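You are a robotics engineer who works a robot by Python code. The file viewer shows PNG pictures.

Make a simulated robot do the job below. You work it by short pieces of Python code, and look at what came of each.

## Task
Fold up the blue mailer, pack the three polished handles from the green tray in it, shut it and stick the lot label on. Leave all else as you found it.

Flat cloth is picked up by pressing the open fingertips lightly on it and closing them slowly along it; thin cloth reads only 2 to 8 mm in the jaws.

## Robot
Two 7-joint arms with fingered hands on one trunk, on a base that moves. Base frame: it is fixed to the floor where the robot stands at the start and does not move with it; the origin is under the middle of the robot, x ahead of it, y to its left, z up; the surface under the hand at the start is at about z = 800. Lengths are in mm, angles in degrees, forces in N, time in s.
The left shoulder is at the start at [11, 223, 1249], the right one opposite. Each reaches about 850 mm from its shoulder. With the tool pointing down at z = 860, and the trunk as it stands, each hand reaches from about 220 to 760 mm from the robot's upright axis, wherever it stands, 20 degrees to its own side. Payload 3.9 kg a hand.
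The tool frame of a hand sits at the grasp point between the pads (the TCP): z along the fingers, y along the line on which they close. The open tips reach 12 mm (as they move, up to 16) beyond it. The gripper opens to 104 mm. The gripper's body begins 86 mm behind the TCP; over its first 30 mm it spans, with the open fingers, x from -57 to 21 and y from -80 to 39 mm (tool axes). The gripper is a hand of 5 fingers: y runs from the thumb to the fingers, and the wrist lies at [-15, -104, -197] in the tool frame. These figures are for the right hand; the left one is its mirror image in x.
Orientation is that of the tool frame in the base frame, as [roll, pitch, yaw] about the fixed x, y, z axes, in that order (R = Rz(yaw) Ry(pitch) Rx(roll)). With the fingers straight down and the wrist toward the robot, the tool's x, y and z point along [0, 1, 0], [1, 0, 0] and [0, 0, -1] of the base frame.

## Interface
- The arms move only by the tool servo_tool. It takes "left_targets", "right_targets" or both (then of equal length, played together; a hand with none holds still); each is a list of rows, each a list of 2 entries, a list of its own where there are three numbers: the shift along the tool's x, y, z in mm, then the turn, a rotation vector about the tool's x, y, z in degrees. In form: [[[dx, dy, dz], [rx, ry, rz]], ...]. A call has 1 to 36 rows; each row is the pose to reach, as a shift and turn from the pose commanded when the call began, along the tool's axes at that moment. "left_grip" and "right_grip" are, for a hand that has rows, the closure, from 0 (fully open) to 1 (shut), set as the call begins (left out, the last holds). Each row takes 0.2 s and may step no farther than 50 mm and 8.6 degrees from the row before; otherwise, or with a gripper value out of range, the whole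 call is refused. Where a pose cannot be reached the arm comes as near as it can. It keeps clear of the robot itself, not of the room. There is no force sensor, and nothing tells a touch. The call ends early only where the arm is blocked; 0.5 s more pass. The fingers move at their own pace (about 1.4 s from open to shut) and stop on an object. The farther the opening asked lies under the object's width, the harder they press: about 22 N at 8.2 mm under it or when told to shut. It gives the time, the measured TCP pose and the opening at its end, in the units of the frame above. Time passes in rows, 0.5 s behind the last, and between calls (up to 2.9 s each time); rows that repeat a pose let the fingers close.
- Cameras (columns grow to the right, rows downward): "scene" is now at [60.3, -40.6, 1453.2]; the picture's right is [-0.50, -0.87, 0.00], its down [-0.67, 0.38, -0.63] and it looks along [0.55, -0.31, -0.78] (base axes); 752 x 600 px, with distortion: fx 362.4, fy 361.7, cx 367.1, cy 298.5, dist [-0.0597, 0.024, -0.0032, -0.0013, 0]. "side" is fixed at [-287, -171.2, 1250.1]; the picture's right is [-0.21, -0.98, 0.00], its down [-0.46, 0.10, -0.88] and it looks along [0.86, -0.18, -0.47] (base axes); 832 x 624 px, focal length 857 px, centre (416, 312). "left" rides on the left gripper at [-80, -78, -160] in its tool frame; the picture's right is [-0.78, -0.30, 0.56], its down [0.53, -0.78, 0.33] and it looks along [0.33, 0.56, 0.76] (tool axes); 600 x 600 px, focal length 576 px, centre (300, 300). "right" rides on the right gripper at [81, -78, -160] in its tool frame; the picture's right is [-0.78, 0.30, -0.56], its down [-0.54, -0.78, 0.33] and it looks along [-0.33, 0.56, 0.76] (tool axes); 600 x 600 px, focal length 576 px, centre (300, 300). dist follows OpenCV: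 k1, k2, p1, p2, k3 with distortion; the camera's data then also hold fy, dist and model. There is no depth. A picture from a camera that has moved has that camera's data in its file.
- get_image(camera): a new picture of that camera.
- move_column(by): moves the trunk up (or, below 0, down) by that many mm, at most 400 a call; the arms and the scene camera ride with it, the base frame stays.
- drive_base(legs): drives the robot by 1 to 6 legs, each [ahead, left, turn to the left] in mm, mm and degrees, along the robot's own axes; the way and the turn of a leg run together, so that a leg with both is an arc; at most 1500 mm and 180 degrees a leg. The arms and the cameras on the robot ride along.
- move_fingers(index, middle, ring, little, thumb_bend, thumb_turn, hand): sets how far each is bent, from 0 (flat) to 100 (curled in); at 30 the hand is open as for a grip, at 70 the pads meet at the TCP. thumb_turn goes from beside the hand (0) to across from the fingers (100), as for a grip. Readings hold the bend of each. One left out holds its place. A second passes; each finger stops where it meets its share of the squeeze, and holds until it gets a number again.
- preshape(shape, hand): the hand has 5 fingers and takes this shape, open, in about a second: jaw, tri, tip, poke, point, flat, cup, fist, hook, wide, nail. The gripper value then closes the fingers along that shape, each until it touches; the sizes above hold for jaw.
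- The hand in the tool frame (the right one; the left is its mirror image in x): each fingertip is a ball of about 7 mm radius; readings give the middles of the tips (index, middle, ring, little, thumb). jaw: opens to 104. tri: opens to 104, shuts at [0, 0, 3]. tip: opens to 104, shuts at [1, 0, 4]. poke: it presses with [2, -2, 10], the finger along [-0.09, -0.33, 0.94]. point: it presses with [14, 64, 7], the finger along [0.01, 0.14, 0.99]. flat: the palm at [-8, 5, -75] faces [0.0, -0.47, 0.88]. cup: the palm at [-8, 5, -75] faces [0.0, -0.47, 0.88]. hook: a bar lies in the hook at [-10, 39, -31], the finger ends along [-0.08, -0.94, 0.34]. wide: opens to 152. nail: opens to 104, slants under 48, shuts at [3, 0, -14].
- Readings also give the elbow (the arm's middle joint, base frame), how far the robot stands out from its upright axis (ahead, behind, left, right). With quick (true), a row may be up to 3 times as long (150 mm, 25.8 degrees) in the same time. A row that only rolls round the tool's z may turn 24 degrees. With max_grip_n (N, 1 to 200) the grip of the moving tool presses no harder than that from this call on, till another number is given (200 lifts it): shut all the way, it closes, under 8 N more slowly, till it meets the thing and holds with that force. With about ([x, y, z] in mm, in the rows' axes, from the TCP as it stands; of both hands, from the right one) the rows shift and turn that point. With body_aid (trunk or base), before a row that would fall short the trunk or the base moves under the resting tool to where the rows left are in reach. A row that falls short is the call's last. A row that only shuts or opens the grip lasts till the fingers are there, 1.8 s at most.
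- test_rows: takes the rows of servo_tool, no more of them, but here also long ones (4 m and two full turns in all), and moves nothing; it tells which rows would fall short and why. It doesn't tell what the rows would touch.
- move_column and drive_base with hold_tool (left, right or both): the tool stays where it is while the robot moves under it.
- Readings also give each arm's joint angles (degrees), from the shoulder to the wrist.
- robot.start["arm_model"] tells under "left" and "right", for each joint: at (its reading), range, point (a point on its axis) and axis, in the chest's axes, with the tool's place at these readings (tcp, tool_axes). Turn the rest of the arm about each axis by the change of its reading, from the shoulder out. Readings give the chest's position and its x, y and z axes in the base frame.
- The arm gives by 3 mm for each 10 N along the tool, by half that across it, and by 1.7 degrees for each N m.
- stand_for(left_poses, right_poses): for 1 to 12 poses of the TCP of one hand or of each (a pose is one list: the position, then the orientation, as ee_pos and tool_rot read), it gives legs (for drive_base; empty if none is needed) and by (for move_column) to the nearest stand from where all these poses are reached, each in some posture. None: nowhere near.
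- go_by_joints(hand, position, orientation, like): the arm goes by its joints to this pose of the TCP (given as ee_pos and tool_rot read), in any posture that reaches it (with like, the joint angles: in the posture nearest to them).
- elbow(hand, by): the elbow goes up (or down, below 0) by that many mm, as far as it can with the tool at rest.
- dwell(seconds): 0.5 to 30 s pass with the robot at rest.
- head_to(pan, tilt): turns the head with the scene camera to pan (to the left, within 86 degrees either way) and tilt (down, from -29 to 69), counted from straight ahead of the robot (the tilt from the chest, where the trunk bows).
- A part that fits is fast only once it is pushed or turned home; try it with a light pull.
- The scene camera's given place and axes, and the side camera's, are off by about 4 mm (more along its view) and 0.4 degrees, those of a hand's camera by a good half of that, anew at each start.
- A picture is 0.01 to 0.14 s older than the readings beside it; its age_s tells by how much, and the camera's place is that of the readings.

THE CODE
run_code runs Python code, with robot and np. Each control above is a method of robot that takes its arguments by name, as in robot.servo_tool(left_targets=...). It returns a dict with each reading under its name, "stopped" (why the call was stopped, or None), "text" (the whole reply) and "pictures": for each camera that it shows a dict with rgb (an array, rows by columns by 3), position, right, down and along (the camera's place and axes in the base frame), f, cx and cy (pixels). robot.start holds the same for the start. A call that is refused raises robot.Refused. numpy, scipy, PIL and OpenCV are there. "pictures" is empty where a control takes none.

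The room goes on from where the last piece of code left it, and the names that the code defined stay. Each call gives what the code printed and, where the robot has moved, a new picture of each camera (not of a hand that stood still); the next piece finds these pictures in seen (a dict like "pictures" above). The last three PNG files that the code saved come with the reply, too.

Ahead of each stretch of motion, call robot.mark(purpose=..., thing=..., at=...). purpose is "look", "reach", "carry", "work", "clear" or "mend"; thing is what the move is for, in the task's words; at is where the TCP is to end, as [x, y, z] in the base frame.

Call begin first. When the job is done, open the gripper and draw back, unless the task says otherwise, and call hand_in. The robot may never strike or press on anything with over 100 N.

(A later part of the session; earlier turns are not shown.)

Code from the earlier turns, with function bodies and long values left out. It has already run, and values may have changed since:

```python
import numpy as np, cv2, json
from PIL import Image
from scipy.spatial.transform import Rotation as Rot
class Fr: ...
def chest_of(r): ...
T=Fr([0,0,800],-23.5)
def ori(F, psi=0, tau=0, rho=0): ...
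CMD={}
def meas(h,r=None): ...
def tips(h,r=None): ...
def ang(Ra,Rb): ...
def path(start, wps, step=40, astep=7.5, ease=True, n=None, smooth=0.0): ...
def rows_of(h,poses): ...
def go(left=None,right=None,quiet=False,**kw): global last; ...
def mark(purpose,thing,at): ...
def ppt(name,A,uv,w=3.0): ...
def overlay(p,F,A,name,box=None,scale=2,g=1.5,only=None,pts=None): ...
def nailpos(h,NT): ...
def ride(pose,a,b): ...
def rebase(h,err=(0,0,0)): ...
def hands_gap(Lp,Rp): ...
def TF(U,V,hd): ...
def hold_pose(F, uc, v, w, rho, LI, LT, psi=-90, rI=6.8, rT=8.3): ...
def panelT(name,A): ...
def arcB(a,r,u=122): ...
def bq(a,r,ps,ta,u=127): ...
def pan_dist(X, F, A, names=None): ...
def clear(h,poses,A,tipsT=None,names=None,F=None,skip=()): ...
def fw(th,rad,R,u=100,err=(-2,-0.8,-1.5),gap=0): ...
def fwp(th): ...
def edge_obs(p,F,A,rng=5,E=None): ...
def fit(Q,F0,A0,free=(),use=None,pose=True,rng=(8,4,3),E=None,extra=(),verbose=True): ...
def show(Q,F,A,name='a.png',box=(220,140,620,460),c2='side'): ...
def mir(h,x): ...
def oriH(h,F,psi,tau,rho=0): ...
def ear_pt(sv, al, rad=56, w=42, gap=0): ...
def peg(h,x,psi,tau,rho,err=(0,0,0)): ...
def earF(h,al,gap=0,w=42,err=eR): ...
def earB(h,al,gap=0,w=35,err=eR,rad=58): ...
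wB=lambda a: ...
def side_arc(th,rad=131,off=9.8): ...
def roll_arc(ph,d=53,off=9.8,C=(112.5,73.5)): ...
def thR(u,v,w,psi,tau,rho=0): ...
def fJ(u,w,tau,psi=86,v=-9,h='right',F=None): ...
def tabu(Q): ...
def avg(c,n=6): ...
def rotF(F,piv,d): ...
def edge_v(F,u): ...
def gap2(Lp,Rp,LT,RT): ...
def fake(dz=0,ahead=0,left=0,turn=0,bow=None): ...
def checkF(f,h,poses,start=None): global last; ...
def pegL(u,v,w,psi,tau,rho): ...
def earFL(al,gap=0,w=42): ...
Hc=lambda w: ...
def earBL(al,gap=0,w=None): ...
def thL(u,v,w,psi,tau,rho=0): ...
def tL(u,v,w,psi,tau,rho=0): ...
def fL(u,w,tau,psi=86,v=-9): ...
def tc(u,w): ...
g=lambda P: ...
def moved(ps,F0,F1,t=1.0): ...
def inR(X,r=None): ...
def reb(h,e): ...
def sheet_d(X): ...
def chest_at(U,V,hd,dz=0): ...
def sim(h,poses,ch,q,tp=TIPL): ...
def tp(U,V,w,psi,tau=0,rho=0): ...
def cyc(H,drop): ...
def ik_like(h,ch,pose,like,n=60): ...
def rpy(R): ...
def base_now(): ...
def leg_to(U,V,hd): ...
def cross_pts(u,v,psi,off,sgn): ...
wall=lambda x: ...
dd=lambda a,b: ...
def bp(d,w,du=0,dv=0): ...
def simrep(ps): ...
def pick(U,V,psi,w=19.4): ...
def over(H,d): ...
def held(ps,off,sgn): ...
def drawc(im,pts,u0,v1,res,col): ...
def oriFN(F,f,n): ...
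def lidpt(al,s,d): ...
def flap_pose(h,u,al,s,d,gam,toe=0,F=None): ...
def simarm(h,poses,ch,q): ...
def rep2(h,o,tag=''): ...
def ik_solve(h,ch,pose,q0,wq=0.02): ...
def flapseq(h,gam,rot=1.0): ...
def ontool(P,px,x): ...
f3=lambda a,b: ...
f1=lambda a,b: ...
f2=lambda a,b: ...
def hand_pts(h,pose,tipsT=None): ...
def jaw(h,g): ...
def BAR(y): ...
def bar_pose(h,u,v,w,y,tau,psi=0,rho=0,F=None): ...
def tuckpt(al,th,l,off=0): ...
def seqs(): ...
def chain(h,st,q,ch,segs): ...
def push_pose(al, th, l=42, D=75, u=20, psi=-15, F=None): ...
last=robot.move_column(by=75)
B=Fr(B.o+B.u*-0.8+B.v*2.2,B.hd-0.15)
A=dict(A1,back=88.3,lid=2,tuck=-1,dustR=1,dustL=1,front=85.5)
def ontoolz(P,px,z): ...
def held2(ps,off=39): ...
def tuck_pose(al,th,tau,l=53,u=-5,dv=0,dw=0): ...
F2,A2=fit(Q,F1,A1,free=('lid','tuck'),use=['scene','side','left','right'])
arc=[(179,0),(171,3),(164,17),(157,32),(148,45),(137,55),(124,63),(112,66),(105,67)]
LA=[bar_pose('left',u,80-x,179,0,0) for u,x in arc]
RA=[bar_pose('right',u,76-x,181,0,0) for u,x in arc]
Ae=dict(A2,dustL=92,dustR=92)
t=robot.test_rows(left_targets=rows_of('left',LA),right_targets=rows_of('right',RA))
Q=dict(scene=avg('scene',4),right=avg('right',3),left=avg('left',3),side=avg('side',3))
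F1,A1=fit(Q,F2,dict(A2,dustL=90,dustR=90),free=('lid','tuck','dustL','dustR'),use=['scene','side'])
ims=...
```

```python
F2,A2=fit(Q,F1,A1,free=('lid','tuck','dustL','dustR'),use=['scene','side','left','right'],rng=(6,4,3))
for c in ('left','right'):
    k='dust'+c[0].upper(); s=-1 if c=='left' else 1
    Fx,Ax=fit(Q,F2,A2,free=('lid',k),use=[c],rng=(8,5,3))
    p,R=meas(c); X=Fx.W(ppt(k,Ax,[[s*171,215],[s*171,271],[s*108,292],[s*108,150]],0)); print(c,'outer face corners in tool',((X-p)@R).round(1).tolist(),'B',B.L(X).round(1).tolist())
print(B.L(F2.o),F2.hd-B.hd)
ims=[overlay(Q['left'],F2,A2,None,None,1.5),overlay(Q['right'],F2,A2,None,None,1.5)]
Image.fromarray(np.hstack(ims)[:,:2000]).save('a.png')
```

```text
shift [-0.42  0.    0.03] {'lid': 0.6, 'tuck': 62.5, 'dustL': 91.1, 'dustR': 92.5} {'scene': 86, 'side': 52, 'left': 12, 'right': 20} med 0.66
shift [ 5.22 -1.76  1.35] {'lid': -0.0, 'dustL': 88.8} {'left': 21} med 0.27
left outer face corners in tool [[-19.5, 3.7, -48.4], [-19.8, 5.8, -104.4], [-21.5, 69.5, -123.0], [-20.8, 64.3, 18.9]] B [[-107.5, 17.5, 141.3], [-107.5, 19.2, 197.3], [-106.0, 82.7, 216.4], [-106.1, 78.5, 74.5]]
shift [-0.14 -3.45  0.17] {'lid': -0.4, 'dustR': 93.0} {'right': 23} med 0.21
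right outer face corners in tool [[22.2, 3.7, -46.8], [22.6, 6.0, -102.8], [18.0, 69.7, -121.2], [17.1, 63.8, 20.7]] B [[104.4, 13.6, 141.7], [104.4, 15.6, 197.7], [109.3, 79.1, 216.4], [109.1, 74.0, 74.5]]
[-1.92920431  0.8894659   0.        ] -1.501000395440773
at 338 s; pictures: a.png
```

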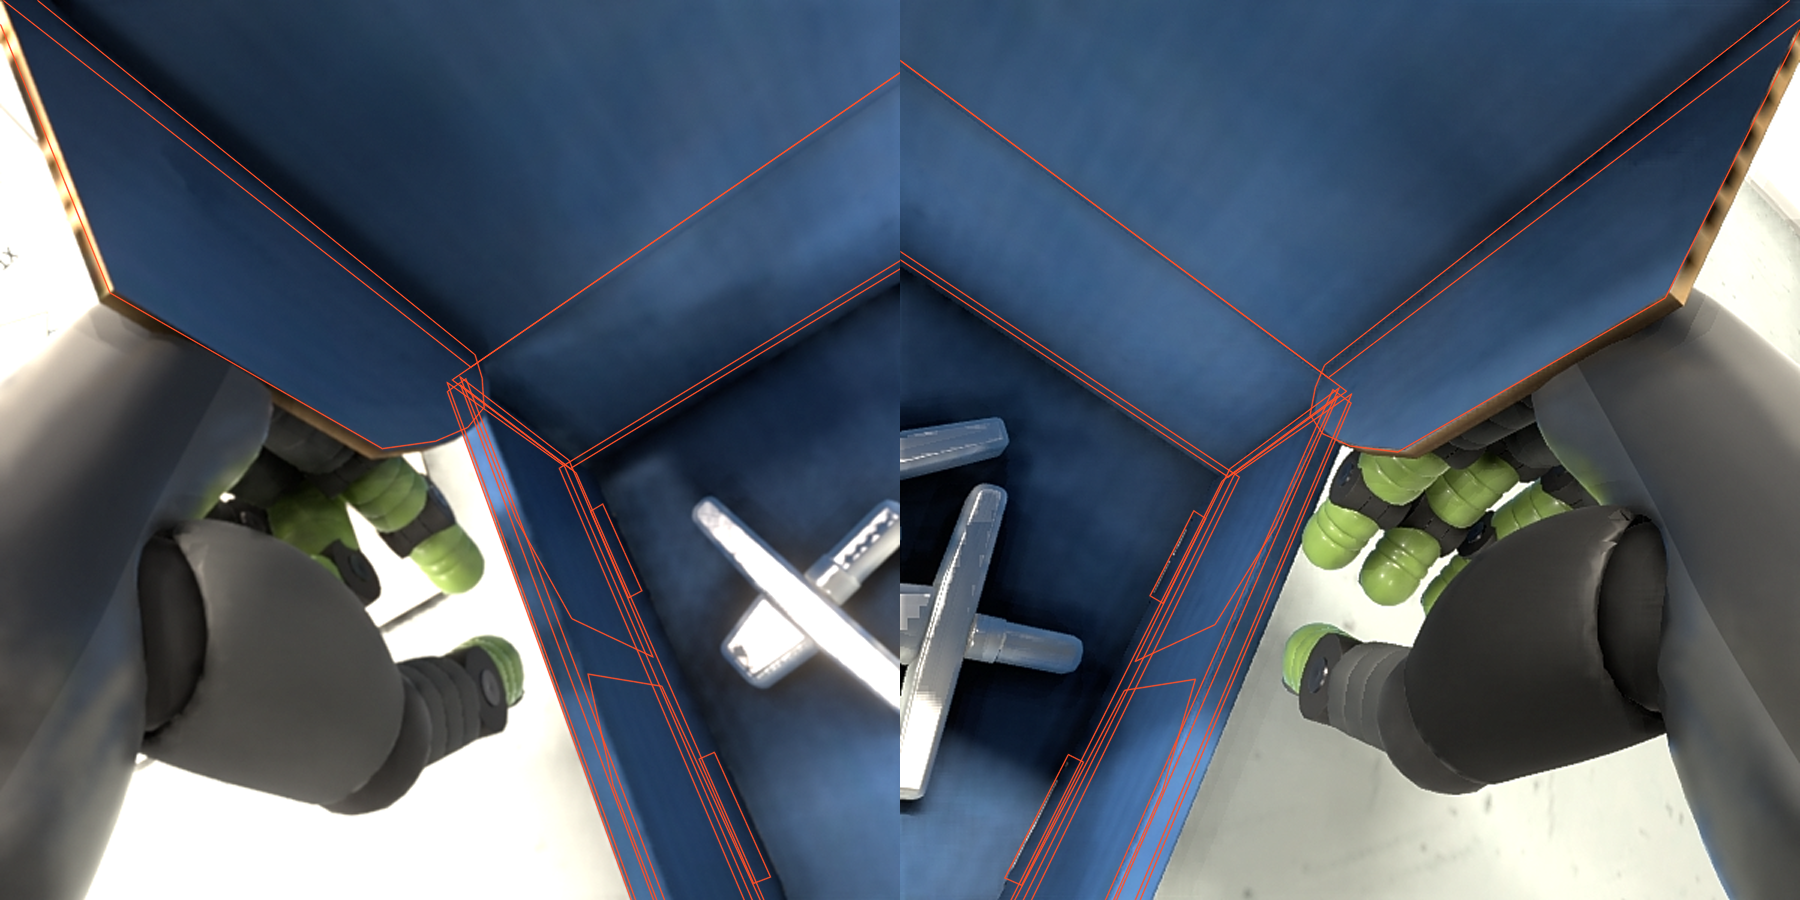

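```python
Bold=B; B=Fr(F2.o+F2.u*1.0+F2.v*1.5,F2.hd+0.3); A=dict(A2,back=90,lid=0)
def BAR(y): return np.array([21.5,y,-72-(22-y)*0.65])
print([B.L(CMD[h][0]).round(1) for h in ('left','right')])
def regrip(h):
    dw=-1 if h=='left' else 1
    w1=[bar_pose(h,122,14,180+dw,0,0),bar_pose(h,141,23,181+dw,0,-1),bar_pose(h,155,36,182+dw,0,-3,0,-1)]
    w2=[bar_pose(h,160,76,179+dw,22,-8,0,-3),bar_pose(h,154,91,186+dw,22,-14,0,-5),bar_pose(h,138,91,188+dw,22,-19,0,-6),bar_pose(h,121,87,189+dw,22,-22,0,-6),bar_pose(h,111,85,189+dw,22,-22,0,-6),bar_pose(h,106.5,85,189+dw,22,-22,0,-6)]
    return w1+w2
LB,RB=regrip('left'),regrip('right')
for h,ps in (('left',LB),('right',RB)):
    al=[CMD[h]]+ps; print(h,[round(np.linalg.norm(a[0]-b[0])) for a,b in zip(al,al[1:])],[round(ang(a[1],b[1]),1) for a,b in zip(al,al[1:])])
    print([clear(h,[x],dict(A,dustL=53,dustR=53),names=['dust'+h[0].upper()]) for x in ps[2:5]],clear(h,ps[-1:],dict(A,dustL=90,dustR=90)))
    rep2(h,simarm(h,ps,chest_of(last),last[h+'_joint angles']))
print('sheet',min(sheet_d(c)-r_ for x in LB for c,r_ in hand_pts('left',x)),hands_gap(LB,RB))
ALS=[88,83,76,68,60,52,45,40,38]
def drag(h): return [bar_pose(h,106.5,*(lidpt(al,116-min(4,(90-al)*0.3),-8)+[0,-1 if h=='left' else 1]),22,-22-12*(90-al)/52,0,-6) for al in ALS]
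LD,RD=drag('left'),drag('right')
for h,ps in (('left',LD),('right',RD)):
    print(clear(h,ps,lambda i:dict(A,dustL=90,dustR=90,lid=90-ALS[i]),skip=(7,4)))
    rep2(h,simarm(h,regrip(h)+ps,chest_of(last),last[h+'_joint angles']))
t=robot.test_rows(left_targets=rows_of('left',LB+LD),right_targets=rows_of('right',RB+RD)); print(t['text'][:200])
```

```text
[array([-127.3,    8. ,   92.7]), array([128.7,   9.3,  94.7])]
left [17, 22, 22, 27, 24, 16, 17, 10, 4] [np.float64(1.2), np.float64(1.0), np.float64(2.2), np.float64(5.4), np.float64(6.3), np.float64(5.1), np.float64(3.0), np.float64(0.0), np.float64(0.0)]
[{'dustL': (7.3, 0, 4)}, {'dustL': (15.7, 0, 4)}, {'dustL': (13.6, 0, 2)}] {'dustL': (-4.4, 0, 4), 'lid': (-3.7, 0, 7), 'tuck': (21.9, 0, 7), 'topL': (28.4, 0, 23), 'outL': (29.0, 0, 23)}
 left elbU -443..-396 elbz 235 wrU -101 reach 384..421 margin [105  47  76  31 153  21  98] q [ 42  24 -71 104 -11 -87  74]
right [15, 22, 22, 27, 24, 16, 17, 10, 4] [np.float64(1.2), np.float64(1.0), np.float64(2.2), np.float64(5.4), np.float64(6.3), np.float64(5.1), np.float64(3.0), np.float64(0.0), np.float64(0.0)]
[{'dustR': (7.3, 0, 4)}, {'dustR': (15.8, 0, 4)}, {'dustR': (14.8, 0, 2)}] {'dustR': (-4.4, 0, 4), 'lid': (-3.7, 0, 7), 'tuck': (20.2, 0, 7), 'topR': (30.3, 0, 23), 'outR': (30.9, 0, 23)}
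 right elbU 325..362 elbz 231 wrU 225 reach 406..441 margin [ 95  59 101  37 132  47 131] q [ 29  36 -44 102   5 -53  41]
sheet 7.751504527674861 (33, 'row', 8, (10, 10))
{'dustL': (1.6, 0, 2), 'tuck': (4.0, 7, 2), 'outL': (7.1, 7, 23), 'topL': (8.7, 6, 23), 'lid': (10.4, 8, 15)}
 left elbU -443..-396 elbz 207 wrU -101 reach 384..421 margin [ 98  47  65  31 128  21  86] q [ 32  25 -82 108 -36 -91  86]
{'dustR': (2.9, 0, 2), 'tuck': (4.0, 7, 2), 'lid': (5.8, 7, 15), 'outR': (5.9, 8, 19), 'topR': (5.9, 8, 19)}
 right elbU 320..362 elbz 201 wrU 225 reach 389..441 margin [ 71  59 101  33 132  47 115] q [  5  38 -36 111 -25 -37  57]
every row is in reach
left fingertips at the last pose, as now bent (base frame): [[450.0, -88.0, 880.0], [414.0, -66.0, 914.0], [413.0, -49.0, 920.0], [414.0, -36.0, 925.0], [430.0, -77.0, 865.0]]
ri
at 338 s; pictures: scene, side
```

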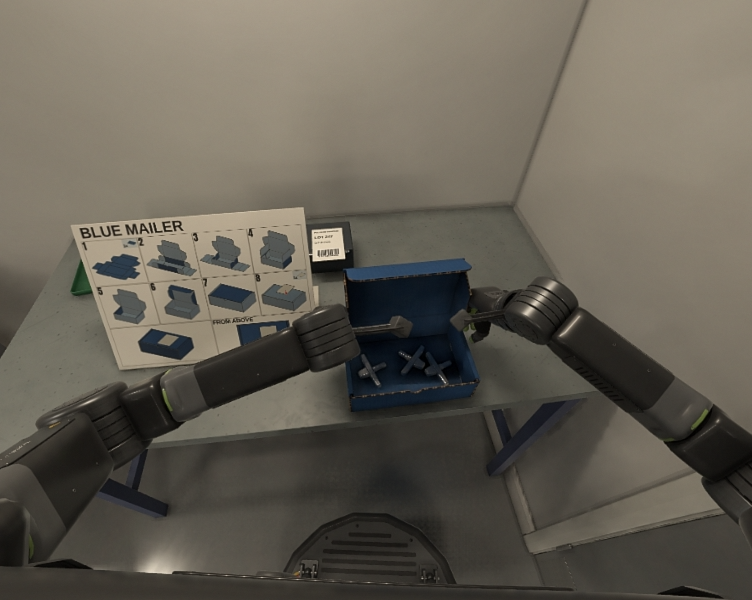

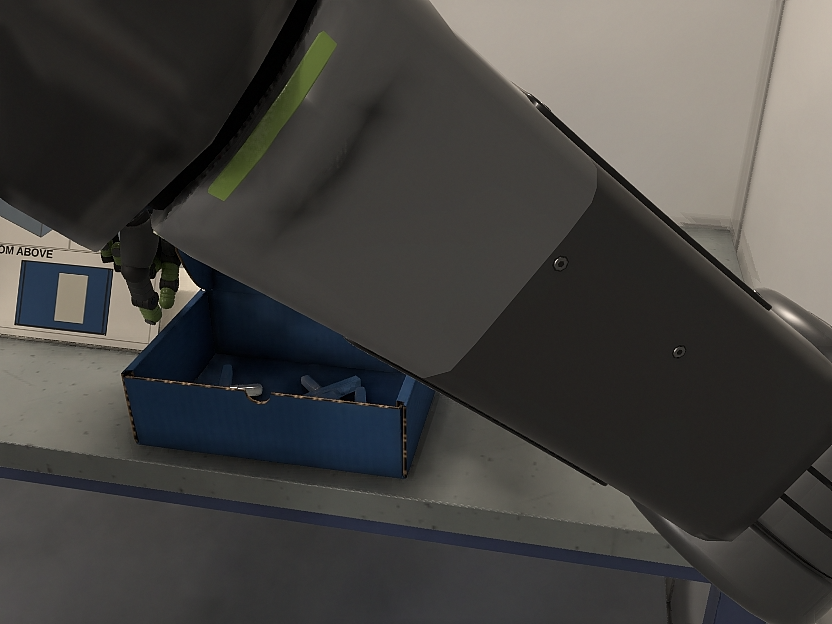

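```python
def regrip(h):
    dw=-1 if h=='left' else 1
    w1=[bar_pose(h,122,14,180+dw,0,0),bar_pose(h,140,23,181+dw,0,-1),bar_pose(h,152,37,182+dw,0,-2,0,-1)]
    w2=[bar_pose(h,156,76,180+dw,22,-6,0,-2),bar_pose(h,150,89,187+dw,22,-10,0,-3),bar_pose(h,135,90,188+dw,22,-15,0,-4),bar_pose(h,120,87,189+dw,22,-20,0,-5.5),bar_pose(h,111,85,189+dw,22,-22,0,-6),bar_pose(h,107.5,85,189+dw,22,-22,0,-6)]
    return w1+w2
LB,RB=regrip('left'),regrip('right')
sd=min(sheet_d(c)-r_ for x in LB for c,r_ in hand_pts('left',x)); print('sheet',sd)
if sd>12:
    mark('work','dust flaps of the blue mailer',RB[-1][0])
    r=go(left=LB,right=RB); print(last['clock'])
    Q=dict(scene=avg('scene',4),right=avg('right',3),left=avg('left',3),side=avg('side',3))
    F1,A1=fit(Q,B,dict(A,dustL=91,dustR=91),free=('lid','tuck','dustL','dustR'),use=['scene','side','left','right'])
    ims=[overlay(Q['scene'],F1,A1,None,(290,200,530,440),2.5),overlay(Q['left'],F1,A1,None,None,1),overlay(Q['right'],F1,A1,None,None,1)]
    Image.fromarray(np.hstack(ims)[:,:2000]).save('a.png')
```

```text
sheet 13.831185457101835
left B [-134.    91.9  115.9] err [2.7 0.3 0.2] aerr 0.4 gap 11.8 q [42.1, 24.2, -70.3, 104.2, -11.1, -86.7, 74.4] elbowT [-399.  269.  241.]
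right B [136.8  94.2 117.6] err [ 0.1  2.6 -0.1] aerr 0.6 gap 13.5 q [29.7, 36.1, -44.8, 102.1, 5.3, -52.5, 42.3] elbowT [329.  85. 235.]
340.3
shift [-0.59 -1.47 -0.46] {'lid': -0.2, 'tuck': 65.1, 'dustL': 91.5, 'dustR': 91.8} {'scene': 82, 'side': 51, 'left': 13, 'right': 13} med 0.68
at 340 s; pictures: scene, right, left, side, a.png
```

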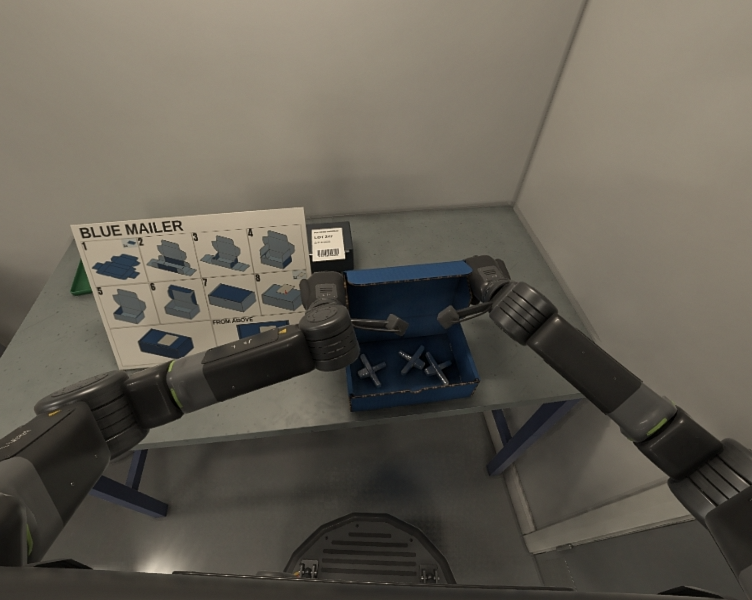

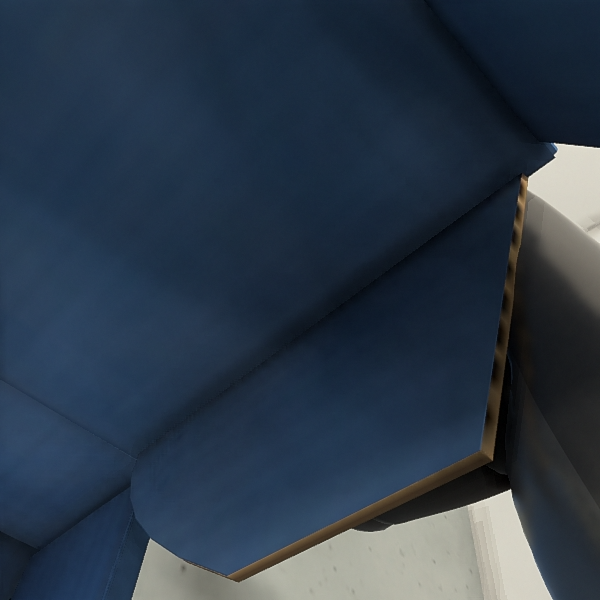

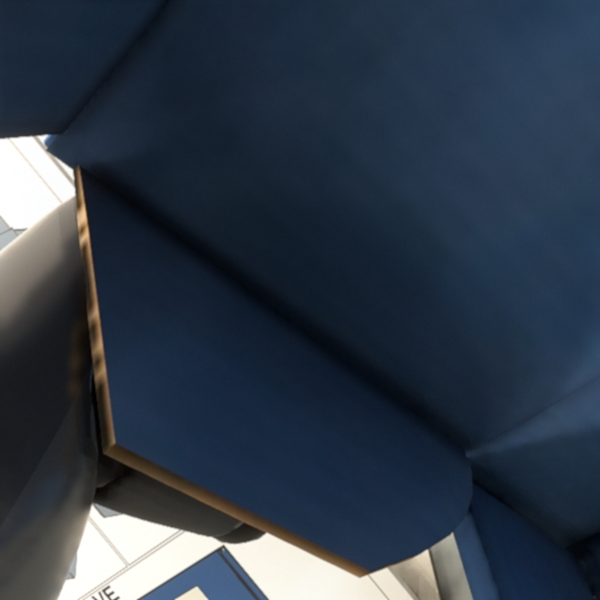

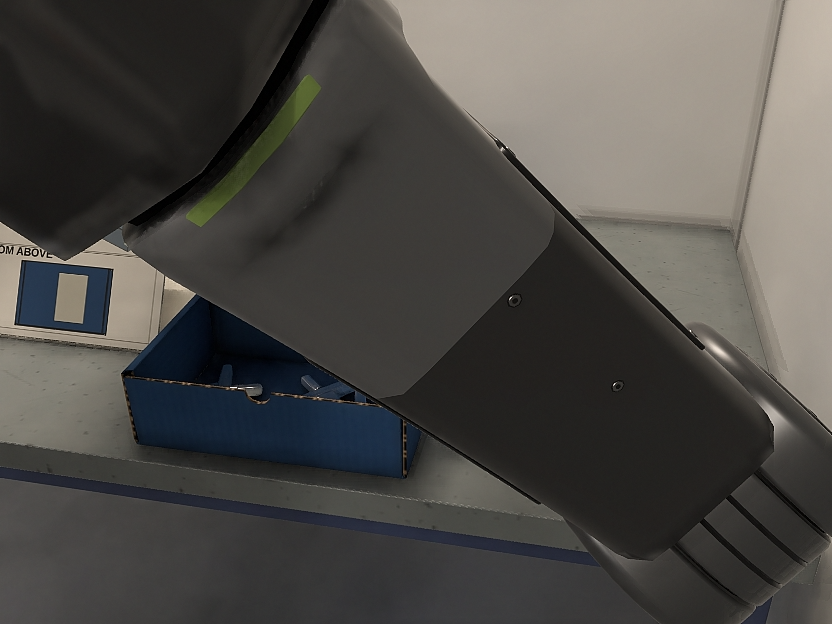

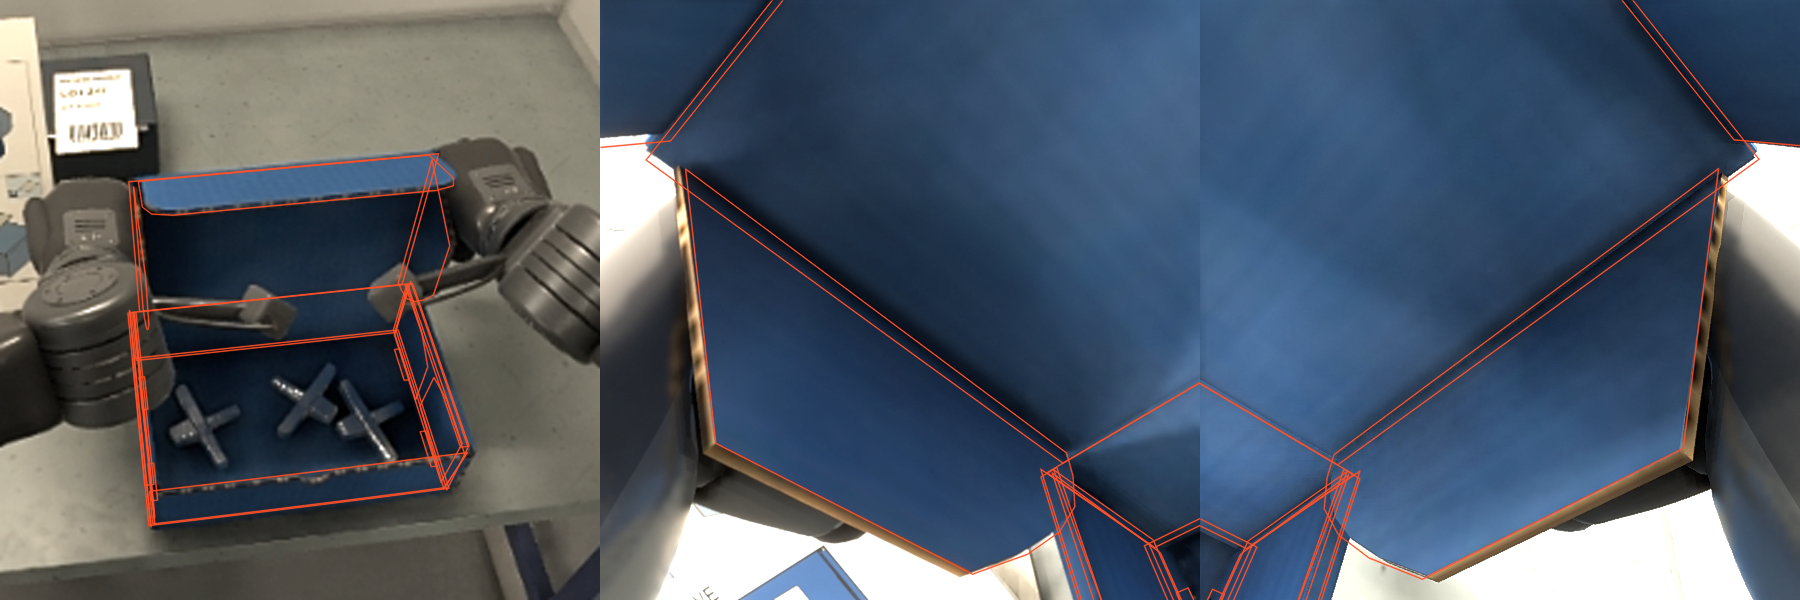

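```python
for c in ('left','right'):
    k='dust'+c[0].upper(); s=-1 if c=='left' else 1
    Fx,Ax=fit(Q,F1,A1,free=('lid',k,'tuck'),use=[c],rng=(10,6,3))
    p,R=meas(c); X=Fx.W(np.vstack([ppt('lid',Ax,[[s*109.5,148.5+100],[s*109.5,148.5+115],[s*109.5,148.5+130]],1.5),ppt(k,Ax,[[s*171,271],[s*140,275]],0)])); print(c,'lid edge s=100,115,130; flap corner; flap mid',((X-p)@R).round(1).tolist())
    print('   B',B.L(X).round(1).tolist())
```

```text
shift [-20.13 -19.72 -12.46] {'lid': 0.3, 'dustL': 104.1, 'tuck': 65.1} {'left': 14} med 0.06
left lid edge s=100,115,130; flap corner; flap mid [[-17.8, 9.6, -60.0], [-16.3, 15.1, -73.9], [-14.8, 20.7, -87.7], [-17.1, -40.8, -104.5], [-15.9, -10.6, -96.6]]
   B [[-110.5, 78.0, 173.0], [-110.5, 77.9, 188.0], [-110.6, 77.8, 203.0], [-109.2, 14.5, 195.2], [-109.9, 45.5, 199.3]]
shift [ 24.87 -24.98  15.25] {'lid': 0.1, 'dustR': 107.8, 'tuck': 36.1} {'right': 15} med 0.11
right lid edge s=100,115,130; flap corner; flap mid [[21.1, 4.2, -60.5], [19.7, 9.7, -74.3], [18.3, 15.3, -88.2], [22.2, -46.2, -105.1], [20.2, -16.0, -97.1]]
   B [[110.3, 75.6, 173.0], [110.4, 75.5, 188.0], [110.4, 75.5, 203.0], [107.1, 12.2, 195.4], [108.7, 43.1, 199.4]]
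at 340 s; pictures: none, as the robot has not moved
```

```python
def drag(h): return [bar_pose(h,105.5,*(lidpt(al,116-min(4,(90-al)*0.3),-8)+[0,-1 if h=='left' else 1]),22,-22-12*(90-al)/52,0,-6) for al in ALS]
ALS=[88.5,84,78,71,63,55,48,42,39]
LD,RD=drag('left'),drag('right')
mark('work','lid of the blue mailer',RD[-1][0])
r=go(left=LD,right=RD); print(last['clock'])
Q=dict(scene=avg('scene',4),right=avg('right',3),left=avg('left',3),side=avg('side',3))
F1,A1=fit(Q,B,dict(A,dustL=91,dustR=91,lid=51,tuck=64),free=('lid','tuck'),use=['scene','side','left','right'],rng=(12,6,3))
ims=[overlay(Q['scene'],F1,A1,None,(290,200,530,440),2.5),overlay(Q['left'],F1,A1,None,None,1),overlay(Q['right'],F1,A1,None,None,1)]
Image.fromarray(np.hstack(ims)[:,:2000]).save('a.png')
```

```text
left B [-133.5   17.1   80. ] err [0.9 0.4 0.7] aerr 1.2 gap 10.0 q [32.0, 25.0, -81.5, 108.3, -35.9, -90.4, 86.2] elbowT [-408.  225.  208.]
right B [135.4  17.2  82. ] err [1.  0.4 0.7] aerr 0.8 gap 13.5 q [6.1, 39.2, -37.6, 110.7, -24.5, -37.8, 59.1] elbowT [326. -23. 205.]
342.6
shift [ 0.62 -7.75  0.13] {'lid': 46.6, 'tuck': 87.0} {'scene': 46, 'side': 1, 'left': 14, 'right': 13} med 0.86
at 343 s; pictures: scene, right, left, side, a.png
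```

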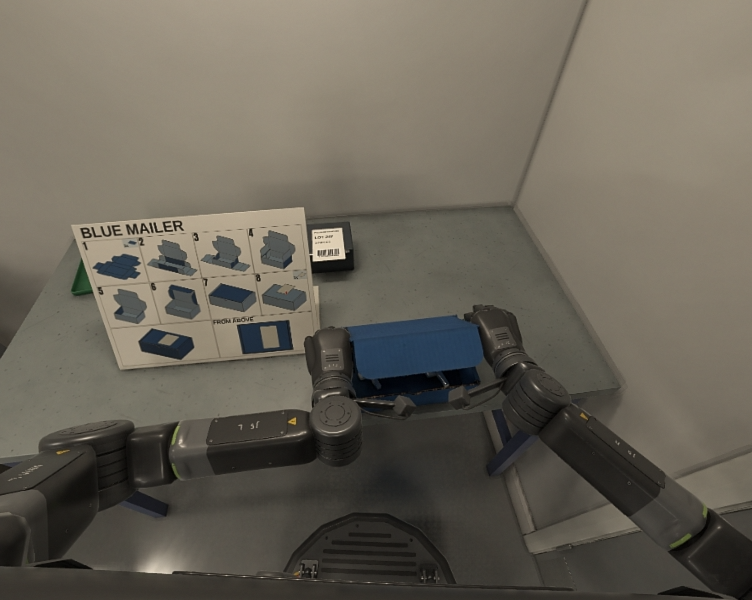

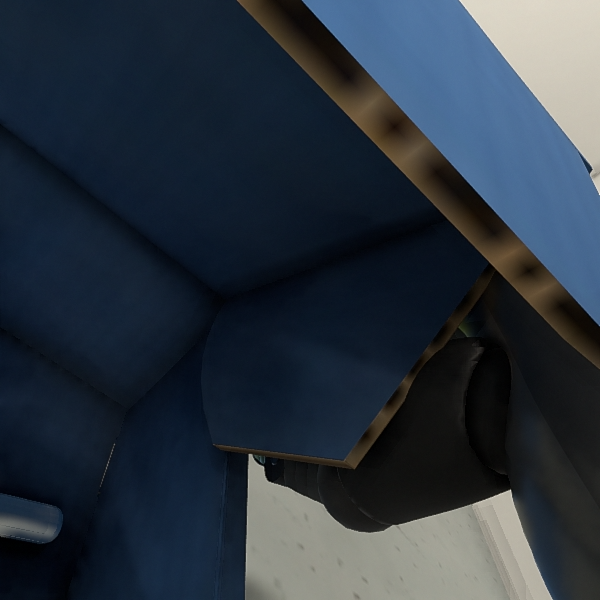

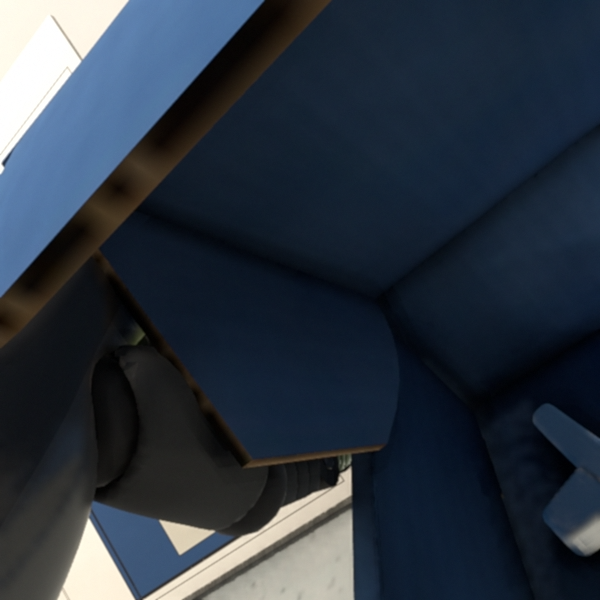

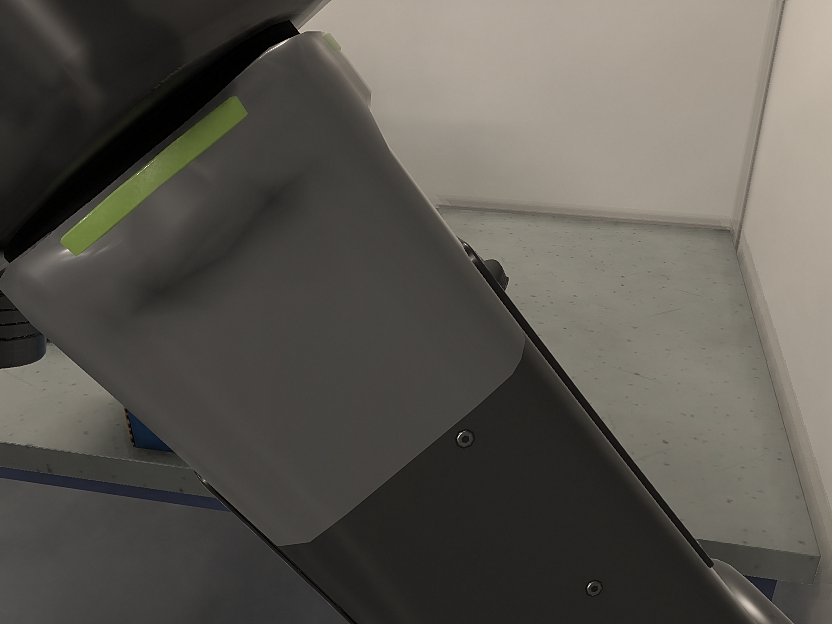

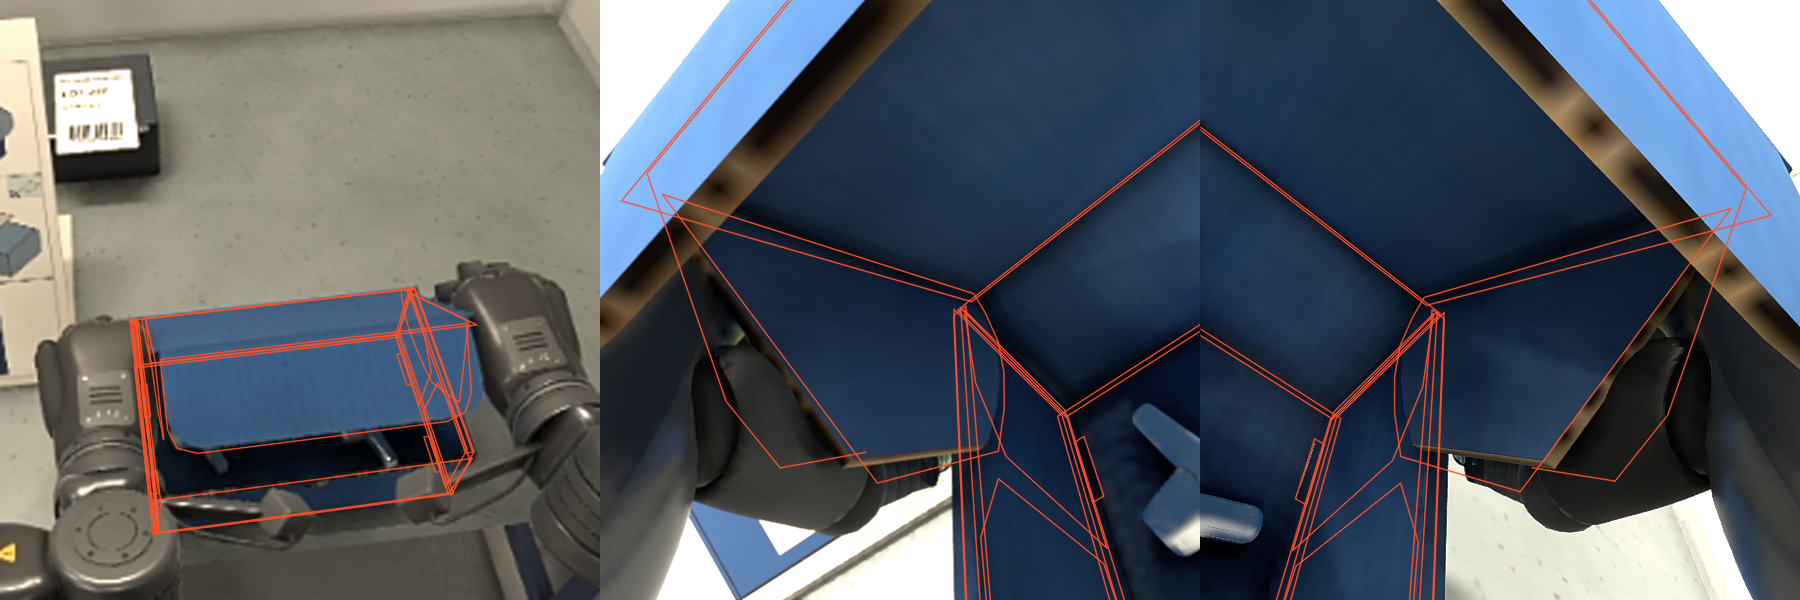

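```python
F2,A2=fit(Q,F1,dict(A1,lid=42,tuck=63,dustL=92,dustR=92),free=('lid','tuck','dustL','dustR'),use=['scene','left','right'],rng=(12,8,5,3))
print(B.L(F2.o),F2.hd-B.hd,T.L(F2.o))
ims=[overlay(Q['scene'],F2,A2,None,(290,200,530,440),2.5),overlay(Q['left'],F2,A2,None,None,1),overlay(Q['right'],F2,A2,None,None,1)]
Image.fromarray(np.hstack(ims)[:,:2000]).save('a.png')
print(last['left_fingertips'],last['right_fingertips'])
for h in ('left','right'): print(clear(h,[meas(h)],A2,F=F2), F2.L(tips(h)).round().tolist())
```

```text
shift [0.47 0.48 0.34] {'lid': 43.9, 'tuck': 64.5, 'dustL': 89.1, 'dustR': 91.3} {'scene': 44, 'left': 19, 'right': 20} med 0.78
[ 1.08765194 -7.26070962  0.        ] 0.466785489648899 [ 35.09134912 411.83781249  -1.58637419]
[[-1.7, 12.8, 3.4], [9.3, -2.9, -47.2], [25.0, -7.3, -54.5], [36.1, -7.9, -61.4], [0.0, -14.0, 3.7]] [[6.3, 13.3, 3.8], [-11.4, 13.3, 4.6], [-27.8, 14.2, -0.2], [-41.9, 16.6, -11.6], [0.4, -15.1, 2.8]]
{'lid': (-4.9, 0, 7), 'dustL': (-4.9, 0, 7), 'outL': (6.7, 0, 23), 'topL': (8.4, 0, 23), 'tuck': (10.6, 0, 2)} [[-132.0, 38.0, 84.0], [-141.0, -3.0, 118.0], [-156.0, -11.0, 123.0], [-167.0, -15.0, 129.0], [-135.0, 16.0, 69.0]]
{'lid': (-5.7, 0, 7), 'dustR': (-5.6, 0, 7), 'outR': (6.2, 0, 23), 'topR': (6.9, 0, 19), 'tuck': (8.2, 0, 2)} [[128.0, 36.0, 86.0], [146.0, 37.0, 87.0], [161.0, 35.0, 93.0], [174.0, 30.0, 105.0], [135.0, 12.0, 71.0]]
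at 343 s; pictures: a.png
```

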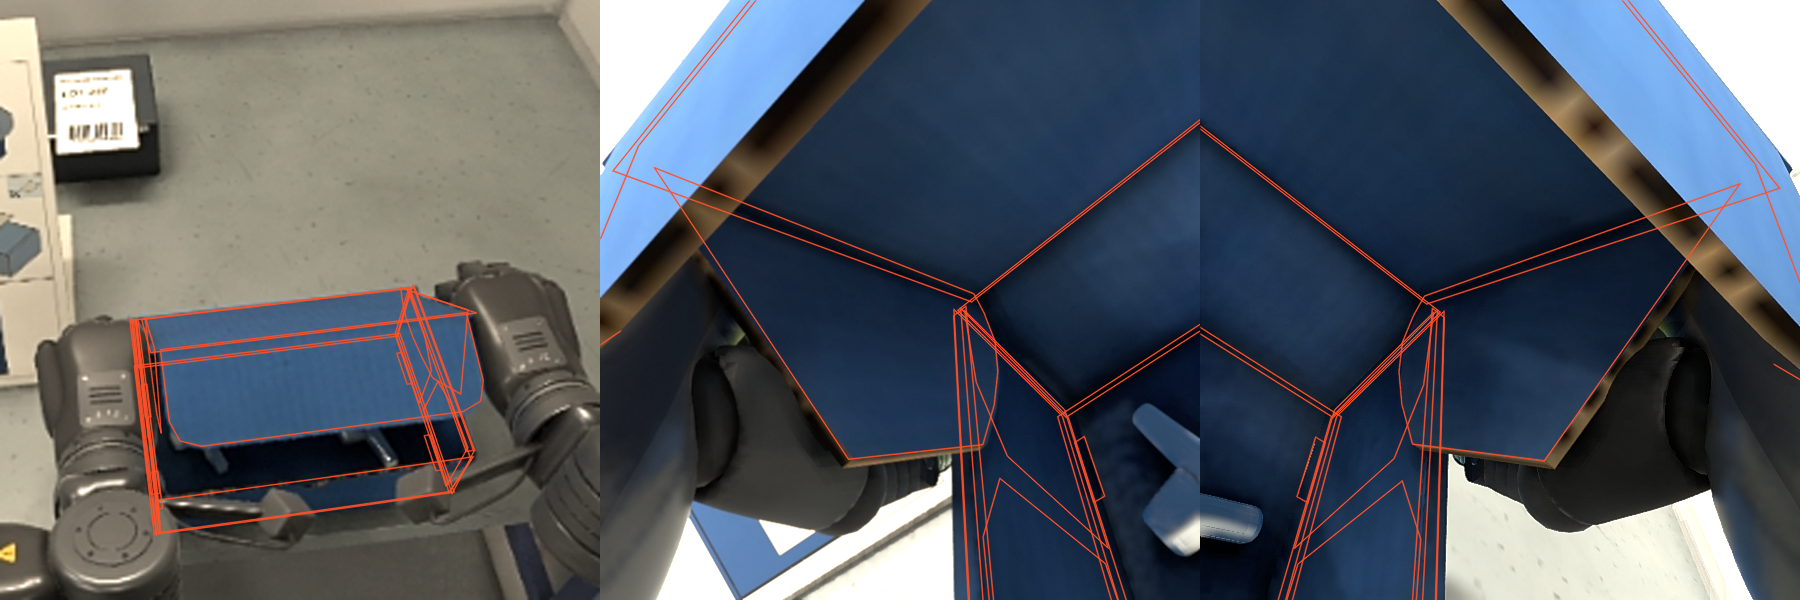

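```python
Bprev=B; B=F2; A=dict(A2,dustL=89,dustR=89,tuck=64)
def cont(h):
    p0,R0=CMD[h]; m=1 if h=='right' else -1
    c0=B.L(p0+R0@mir(h,BAR(22))); hv=np.array([77,73.]); d_=c0[1:]-hv; r0=np.linalg.norm(d_); a0=np.arctan2(d_[1],-d_[0])
    out=[]
    for da,dr in ((3,-0.7),(8,-1.5),(12,-2)):
        a=a0-np.radians(da); c=np.r_[c0[0],hv+(r0+dr)*np.array([-np.cos(a),np.sin(a)])]
        R=Rot.from_rotvec(B.u*np.radians(da*0.4)).as_matrix()@R0; out.append((B.W(c)-R@mir(h,BAR(22)),R))
    return out
LC,RC_=cont('left'),cont('right')
print(B.L(LC[-1][0]).round(),B.L(RC_[-1][0]).round(),(LC[-1][1][:,2]@B.R).round(2))
for h,ps in (('left',LC),('right',RC_)): print(clear(h,ps[-1:],dict(A,lid=56),skip=(7,4)))
TO=[[0,37.5,5],[9.5,-4,-47],[25,-7,-55],[36,-8,-61],[0,-37.5,4]]
Lo=(LC[-1][0]+B.R@[-16,0,2],LC[-1][1]); Ro=(RC_[-1][0]+B.R@[16,0,2],RC_[-1][1])
LP=(B.W([15,-45,232]),ori(B,-12,-8))
lp=path(Lo,[(B.W([-168,-5,150]),ori(B,-2,-26,3)),(B.W([-125,-35,228]),ori(B,-8,-14)),LP],step=42,smooth=0.7)
RP=(B.W([150,112,135]),ori(B,55,-5))
rp=path(Ro,[(B.W([205,35,115]),ori(B,14,-26,-3)),(B.W([195,90,145]),ori(B,36,-12)),RP],step=42,smooth=0.7)
n=max(len(lp),len(rp))
lp=path(Lo,[(B.W([-168,-5,150]),ori(B,-2,-26,3)),(B.W([-125,-35,228]),ori(B,-8,-14)),LP],n=n,smooth=0.7); rp=path(Ro,[(B.W([205,35,115]),ori(B,14,-26,-3)),(B.W([195,90,145]),ori(B,36,-12)),RP],n=n,smooth=0.7)
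for al in (34,47,60): print(al,clear('left',lp[1:],dict(A,lid=90-al),TO),clear('right',rp[1:],dict(A,lid=90-al)))
print(n,hands_gap(lp,rp),min(sheet_d(c)-r_ for x in lp for c,r_ in hand_pts('left',x,TO)))
rep2('left',simarm('left',LC+[Lo]+lp,chest_of(last),last['left_joint angles'])); rep2('right',simarm('right',RC_+[Ro]+rp,chest_of(last),last['right_joint angles']))
```

```text
[-135.   18.   63.] [134.  16.  65.] [-0.08  0.62 -0.78]
{'outL': (2.6, 0, 14), 'topL': (4.0, 0, 14), 'tuck': (5.9, 0, 2), 'dustL': (6.1, 0, 13), 'earFL': (6.6, 0, 14)}
{'outR': (-0.6, 0, 19), 'topR': (1.3, 0, 14), 'tuck': (2.5, 0, 2), 'earBR': (2.7, 0, 19), 'dustR': (3.1, 0, 13)}
34 {'lid': (36.6, 2, 23), 'dustL': (38.2, 2, 23), 'outL': (39.8, 0, 23), 'topL': (40.5, 0, 23), 'tuck': (42.6, 0, 13)} {'tuck': (40.4, 0, 10), 'outR': (51.1, 0, 19), 'topR': (51.8, 0, 19), 'lid': (54.1, 0, 4), 'dustR': (54.5, 0, 4)}
47 {'lid': (24.6, 0, 7), 'dustL': (25.1, 0, 7), 'tuck': (31.3, 0, 7), 'outL': (39.8, 0, 23), 'topL': (40.5, 0, 23)} {'tuck': (29.2, 0, 10), 'lid': (45.8, 0, 7), 'dustR': (46.1, 0, 7), 'outR': (51.1, 0, 19), 'topR': (51.8, 0, 19)}
60 {'tuck': (12.5, 5, 23), 'lid': (16.3, 3, 19), 'dustL': (20.1, 3, 19), 'outL': (39.8, 0, 23), 'topL': (40.5, 0, 23)} {'dustR': (44.6, 0, 7), 'lid': (46.1, 0, 7), 'outR': (51.1, 0, 19), 'tuck': (51.2, 0, 10), 'topR': (51.8, 0, 19)}
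10 (92, 'row', 0, (10, 10)) 62.845827882458124
 left elbU -438..-245 elbz 198 wrU 10 reach 284..421 margin [ 96  21  62  10 121   0  82] q [  48   -2  -66  112    3 -114   65]
 right elbU 300..426 elbz 189 wrU 322 reach 395..549 margin [ 65  58  40  34  44  69 106] q [ 76  41 -92  66 120 -46 -57]
at 343 s; pictures: none, as the robot has not moved
```

```python
def cont(h):
    p0,R0=CMD[h]; m=1 if h=='right' else -1
    c0=B.L(p0+R0@mir(h,BAR(22))); hv=np.array([77,73.]); d_=c0[1:]-hv; r0=np.linalg.norm(d_); a0=np.arctan2(d_[1],-d_[0])
    out=[]
    for da,dr in ((3,-0.7),(8,-1.5),(12,-2)):
        a=a0-np.radians(da); c=np.r_[c0[0],hv+(r0+dr)*np.array([-np.cos(a),np.sin(a)])]
        R=Rot.from_rotvec(B.v*np.radians(-m*da/6)).as_matrix()@Rot.from_rotvec(B.u*np.radians(da*0.4)).as_matrix()@R0; out.append((B.W(c)-R@mir(h,BAR(22)),R))
    return out
LC,RC_=cont('left'),cont('right')
for h,ps in (('left',LC),('right',RC_)): print(B.L(ps[-1][0]).round(),clear(h,ps[-1:],dict(A,lid=56),skip=(7,4)))
Lo=(LC[-1][0]+B.R@[-16,0,2],LC[-1][1]); Ro=(RC_[-1][0]+B.R@[16,0,2],RC_[-1][1])
LP=(B.W([10,-45,235]),ori(B,-14,-22))
RP=(B.W([140,88,190]),ori(B,22,-18))
lw=[(B.W([-168,-5,150]),ori(B,-2,-30,3)),(B.W([-125,-35,232]),ori(B,-8,-25)),LP]; rw=[(B.W([180,25,125]),ori(B,3,-32,-4)),(B.W([168,55,185]),ori(B,10,-24)),RP]
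lp=path(Lo,lw,n=10,smooth=0.7); rp=path(Ro,rw,n=10,smooth=0.7)
for al in (34,47,60): print(al,clear('left',lp[1:],dict(A,lid=90-al),TO),clear('right',rp[1:],dict(A,lid=90-al)))
print(hands_gap(lp,rp))
ol=simarm('left',LC+[Lo]+lp,chest_of(last),last['left_joint angles']); orr=simarm('right',RC_+[Ro]+rp,chest_of(last),last['right_joint angles']); rep2('left',ol); rep2('right',orr)
chain('right',RP,orr[-1,8:],chest_of(last),[('back',[(B.W([50,108,125]),ori(B,67,0)),(B.W([30,90,55]),ori(B,78,0))])])
chain('left',LP,ol[-1,8:],chest_of(last),[('push',[(B.W([15,-50,160]),ori(B,-15,-18)),(B.W([15,-42,110]),ori(B,-15,-24)),(B.W([15,-62,77]),ori(B,-15,-14))])])
```

```text
[-138.   18.   64.] {'outL': (4.7, 0, 14), 'tuck': (5.9, 0, 2), 'topL': (6.0, 0, 14), 'dustL': (7.2, 0, 13), 'earFL': (8.7, 0, 14)}
[136.  16.  66.] {'outR': (1.6, 0, 19), 'tuck': (2.5, 0, 2), 'topR': (3.2, 0, 19), 'dustR': (4.2, 0, 13), 'earBR': (5.0, 0, 19)}
34 {'lid': (36.5, 2, 23), 'dustL': (37.5, 2, 23), 'outL': (40.8, 0, 23), 'tuck': (41.5, 3, 23), 'topL': (41.6, 0, 23)} {'lid': (31.1, 0, 4), 'dustR': (32.0, 0, 4), 'tuck': (33.3, 0, 10), 'outR': (41.0, 0, 23), 'topR': (42.1, 0, 23)}
47 {'lid': (24.1, 0, 7), 'dustL': (24.9, 0, 7), 'tuck': (30.4, 4, 23), 'outL': (40.8, 0, 23), 'topL': (41.6, 0, 23)} {'tuck': (23.7, 0, 10), 'lid': (26.9, 0, 7), 'dustR': (27.1, 0, 7), 'outR': (41.0, 0, 23), 'topR': (42.1, 0, 23)}
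60 {'tuck': (7.5, 5, 23), 'lid': (22.1, 3, 19), 'dustL': (24.5, 0, 7), 'outL': (40.8, 0, 23), 'topL': (41.6, 0, 23)} {'dustR': (26.2, 0, 7), 'lid': (31.0, 0, 7), 'outR': (41.0, 0, 23), 'tuck': (41.6, 1, 10), 'topR': (42.1, 0, 23)}
(53, 'row', 9, (7, 10))
 left elbU -440..-268 elbz 199 wrU -8 reach 277..420 margin [ 96  25  62   9 121   4  84] q [  45    2  -73  118  -12 -109   66]
 right elbU 302..410 elbz 190 wrU 250 reach 376..429 margin [ 65  58  83  30 110  78 107] q [ 54  54 -64 102  54 -37  19]
  back   right elbU 273..399 elbz 318 wrU 248 reach 437..572 margin [104  45  73  44  64  55 105] q [ 61  22 -74  57 100 -60 -67]
  push   left elbU -305..-273 elbz 195 wrU -1 reach 366..422 margin [100  25  65  27 142   9  95] q [ 34   6 -80 103 -15 -91  75]
at 343 s; pictures: none, as the robot has not moved
```

```python
LP=(B.W([-15,-48,235]),ori(B,-16,-22))
RP=(B.W([120,100,165]),ori(B,26,-14))
lw=[(B.W([-168,-5,150]),ori(B,-2,-30,3)),(B.W([-128,-35,232]),ori(B,-9,-25)),LP]; rw=[(B.W([176,30,115]),ori(B,2,-30,-5)),(B.W([160,70,160]),ori(B,10,-20,-2)),RP]
lp=path(Lo,lw,n=10,smooth=0.7); rp=path(Ro,rw,n=10,smooth=0.7)
for al in (34,47,60): print(al,clear('left',lp[1:],dict(A,lid=90-al),TO),clear('right',rp[1:],dict(A,lid=90-al)))
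g=hands_gap(lp,rp); print(g)
ol=simarm('left',LC+[Lo]+lp,chest_of(last),last['left_joint angles']); orr=simarm('right',RC_+[Ro]+rp,chest_of(last),last['right_joint angles']); rep2('left',ol); rep2('right',orr)
if orr[:,0].max()<402 and g[0]>40:
    mark('work','lid of the blue mailer',RC_[-1][0])
    r=go(left=LC,right=RC_)
    if not r['stopped']:
        mark('reach','tuck flap of the blue mailer',LP[0])
        r=go(left=[Lo]+lp,right=[Ro]+rp,right_grip=0.97,left_grip=0.88)
        print(last['clock'])
```

```text
34 {'lid': (33.9, 0, 4), 'dustL': (37.8, 0, 4), 'outL': (38.8, 0, 23), 'tuck': (39.2, 0, 4), 'topL': (39.7, 0, 23)} {'lid': (32.2, 0, 4), 'dustR': (32.8, 0, 4), 'tuck': (33.7, 0, 10), 'outR': (40.8, 0, 23), 'topR': (41.6, 0, 19)}
47 {'lid': (22.8, 0, 7), 'dustL': (23.1, 0, 7), 'tuck': (29.7, 0, 7), 'outL': (38.8, 0, 23), 'topL': (39.7, 0, 23)} {'tuck': (17.1, 0, 10), 'lid': (27.4, 0, 7), 'dustR': (27.8, 0, 7), 'outR': (40.8, 0, 23), 'topR': (41.6, 0, 19)}
60 {'tuck': (10.2, 5, 23), 'dustL': (22.8, 0, 7), 'lid': (24.5, 3, 19), 'outL': (38.8, 0, 23), 'topL': (39.7, 0, 23)} {'dustR': (25.5, 0, 7), 'tuck': (27.1, 1, 10), 'lid': (27.7, 0, 7), 'outR': (40.8, 0, 23), 'topR': (41.6, 0, 19)}
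(66, 'row', 9, (7, 10))
 left elbU -441..-297 elbz 199 wrU -39 reach 271..420 margin [ 96  30  62   7 121   6  84] q [  45    7  -72  124  -11 -108   65]
 right elbU 302..395 elbz 190 wrU 236 reach 384..454 margin [ 65  58  82  32 104  74 107] q [ 55  48 -65  95  60 -39  10]
left B [-137.3   16.4   65.8] err [ 0.3 -2.   1.5] aerr 1.1 gap 13.5 q [30.9, 24.2, -85.7, 104.4, -43.1, -91.3, 89.6] elbowT [-403.  216.  200.]
right B [135.2  16.6  66.8] err [-0.7  0.8  1. ] aerr 1.0 gap 12.3 q [-0.5, 34.9, -32.8, 107.4, -38.9, -30.5, 64.5] elbowT [303. -49. 190.]
left B [-14.1 -46.9 234.9] err [ 0.9  1.1 -0.1] aerr 0.2 gap 10.4 q [45.2, 6.9, -72.9, 124.0, -10.1, -108.1, 65.8] elbowT [-298.  277.  239.]
right B [117.3 101.2 163.6] err [-2.7  1.2 -1.4] aerr 0.4 gap 4.0 q [53.1, 46.9, -62.3, 95.8, 58.2, -40.4, 9.8] elbowT [381. 122. 330.]
347.3
at 347 s; pictures: scene, right, left, side
```

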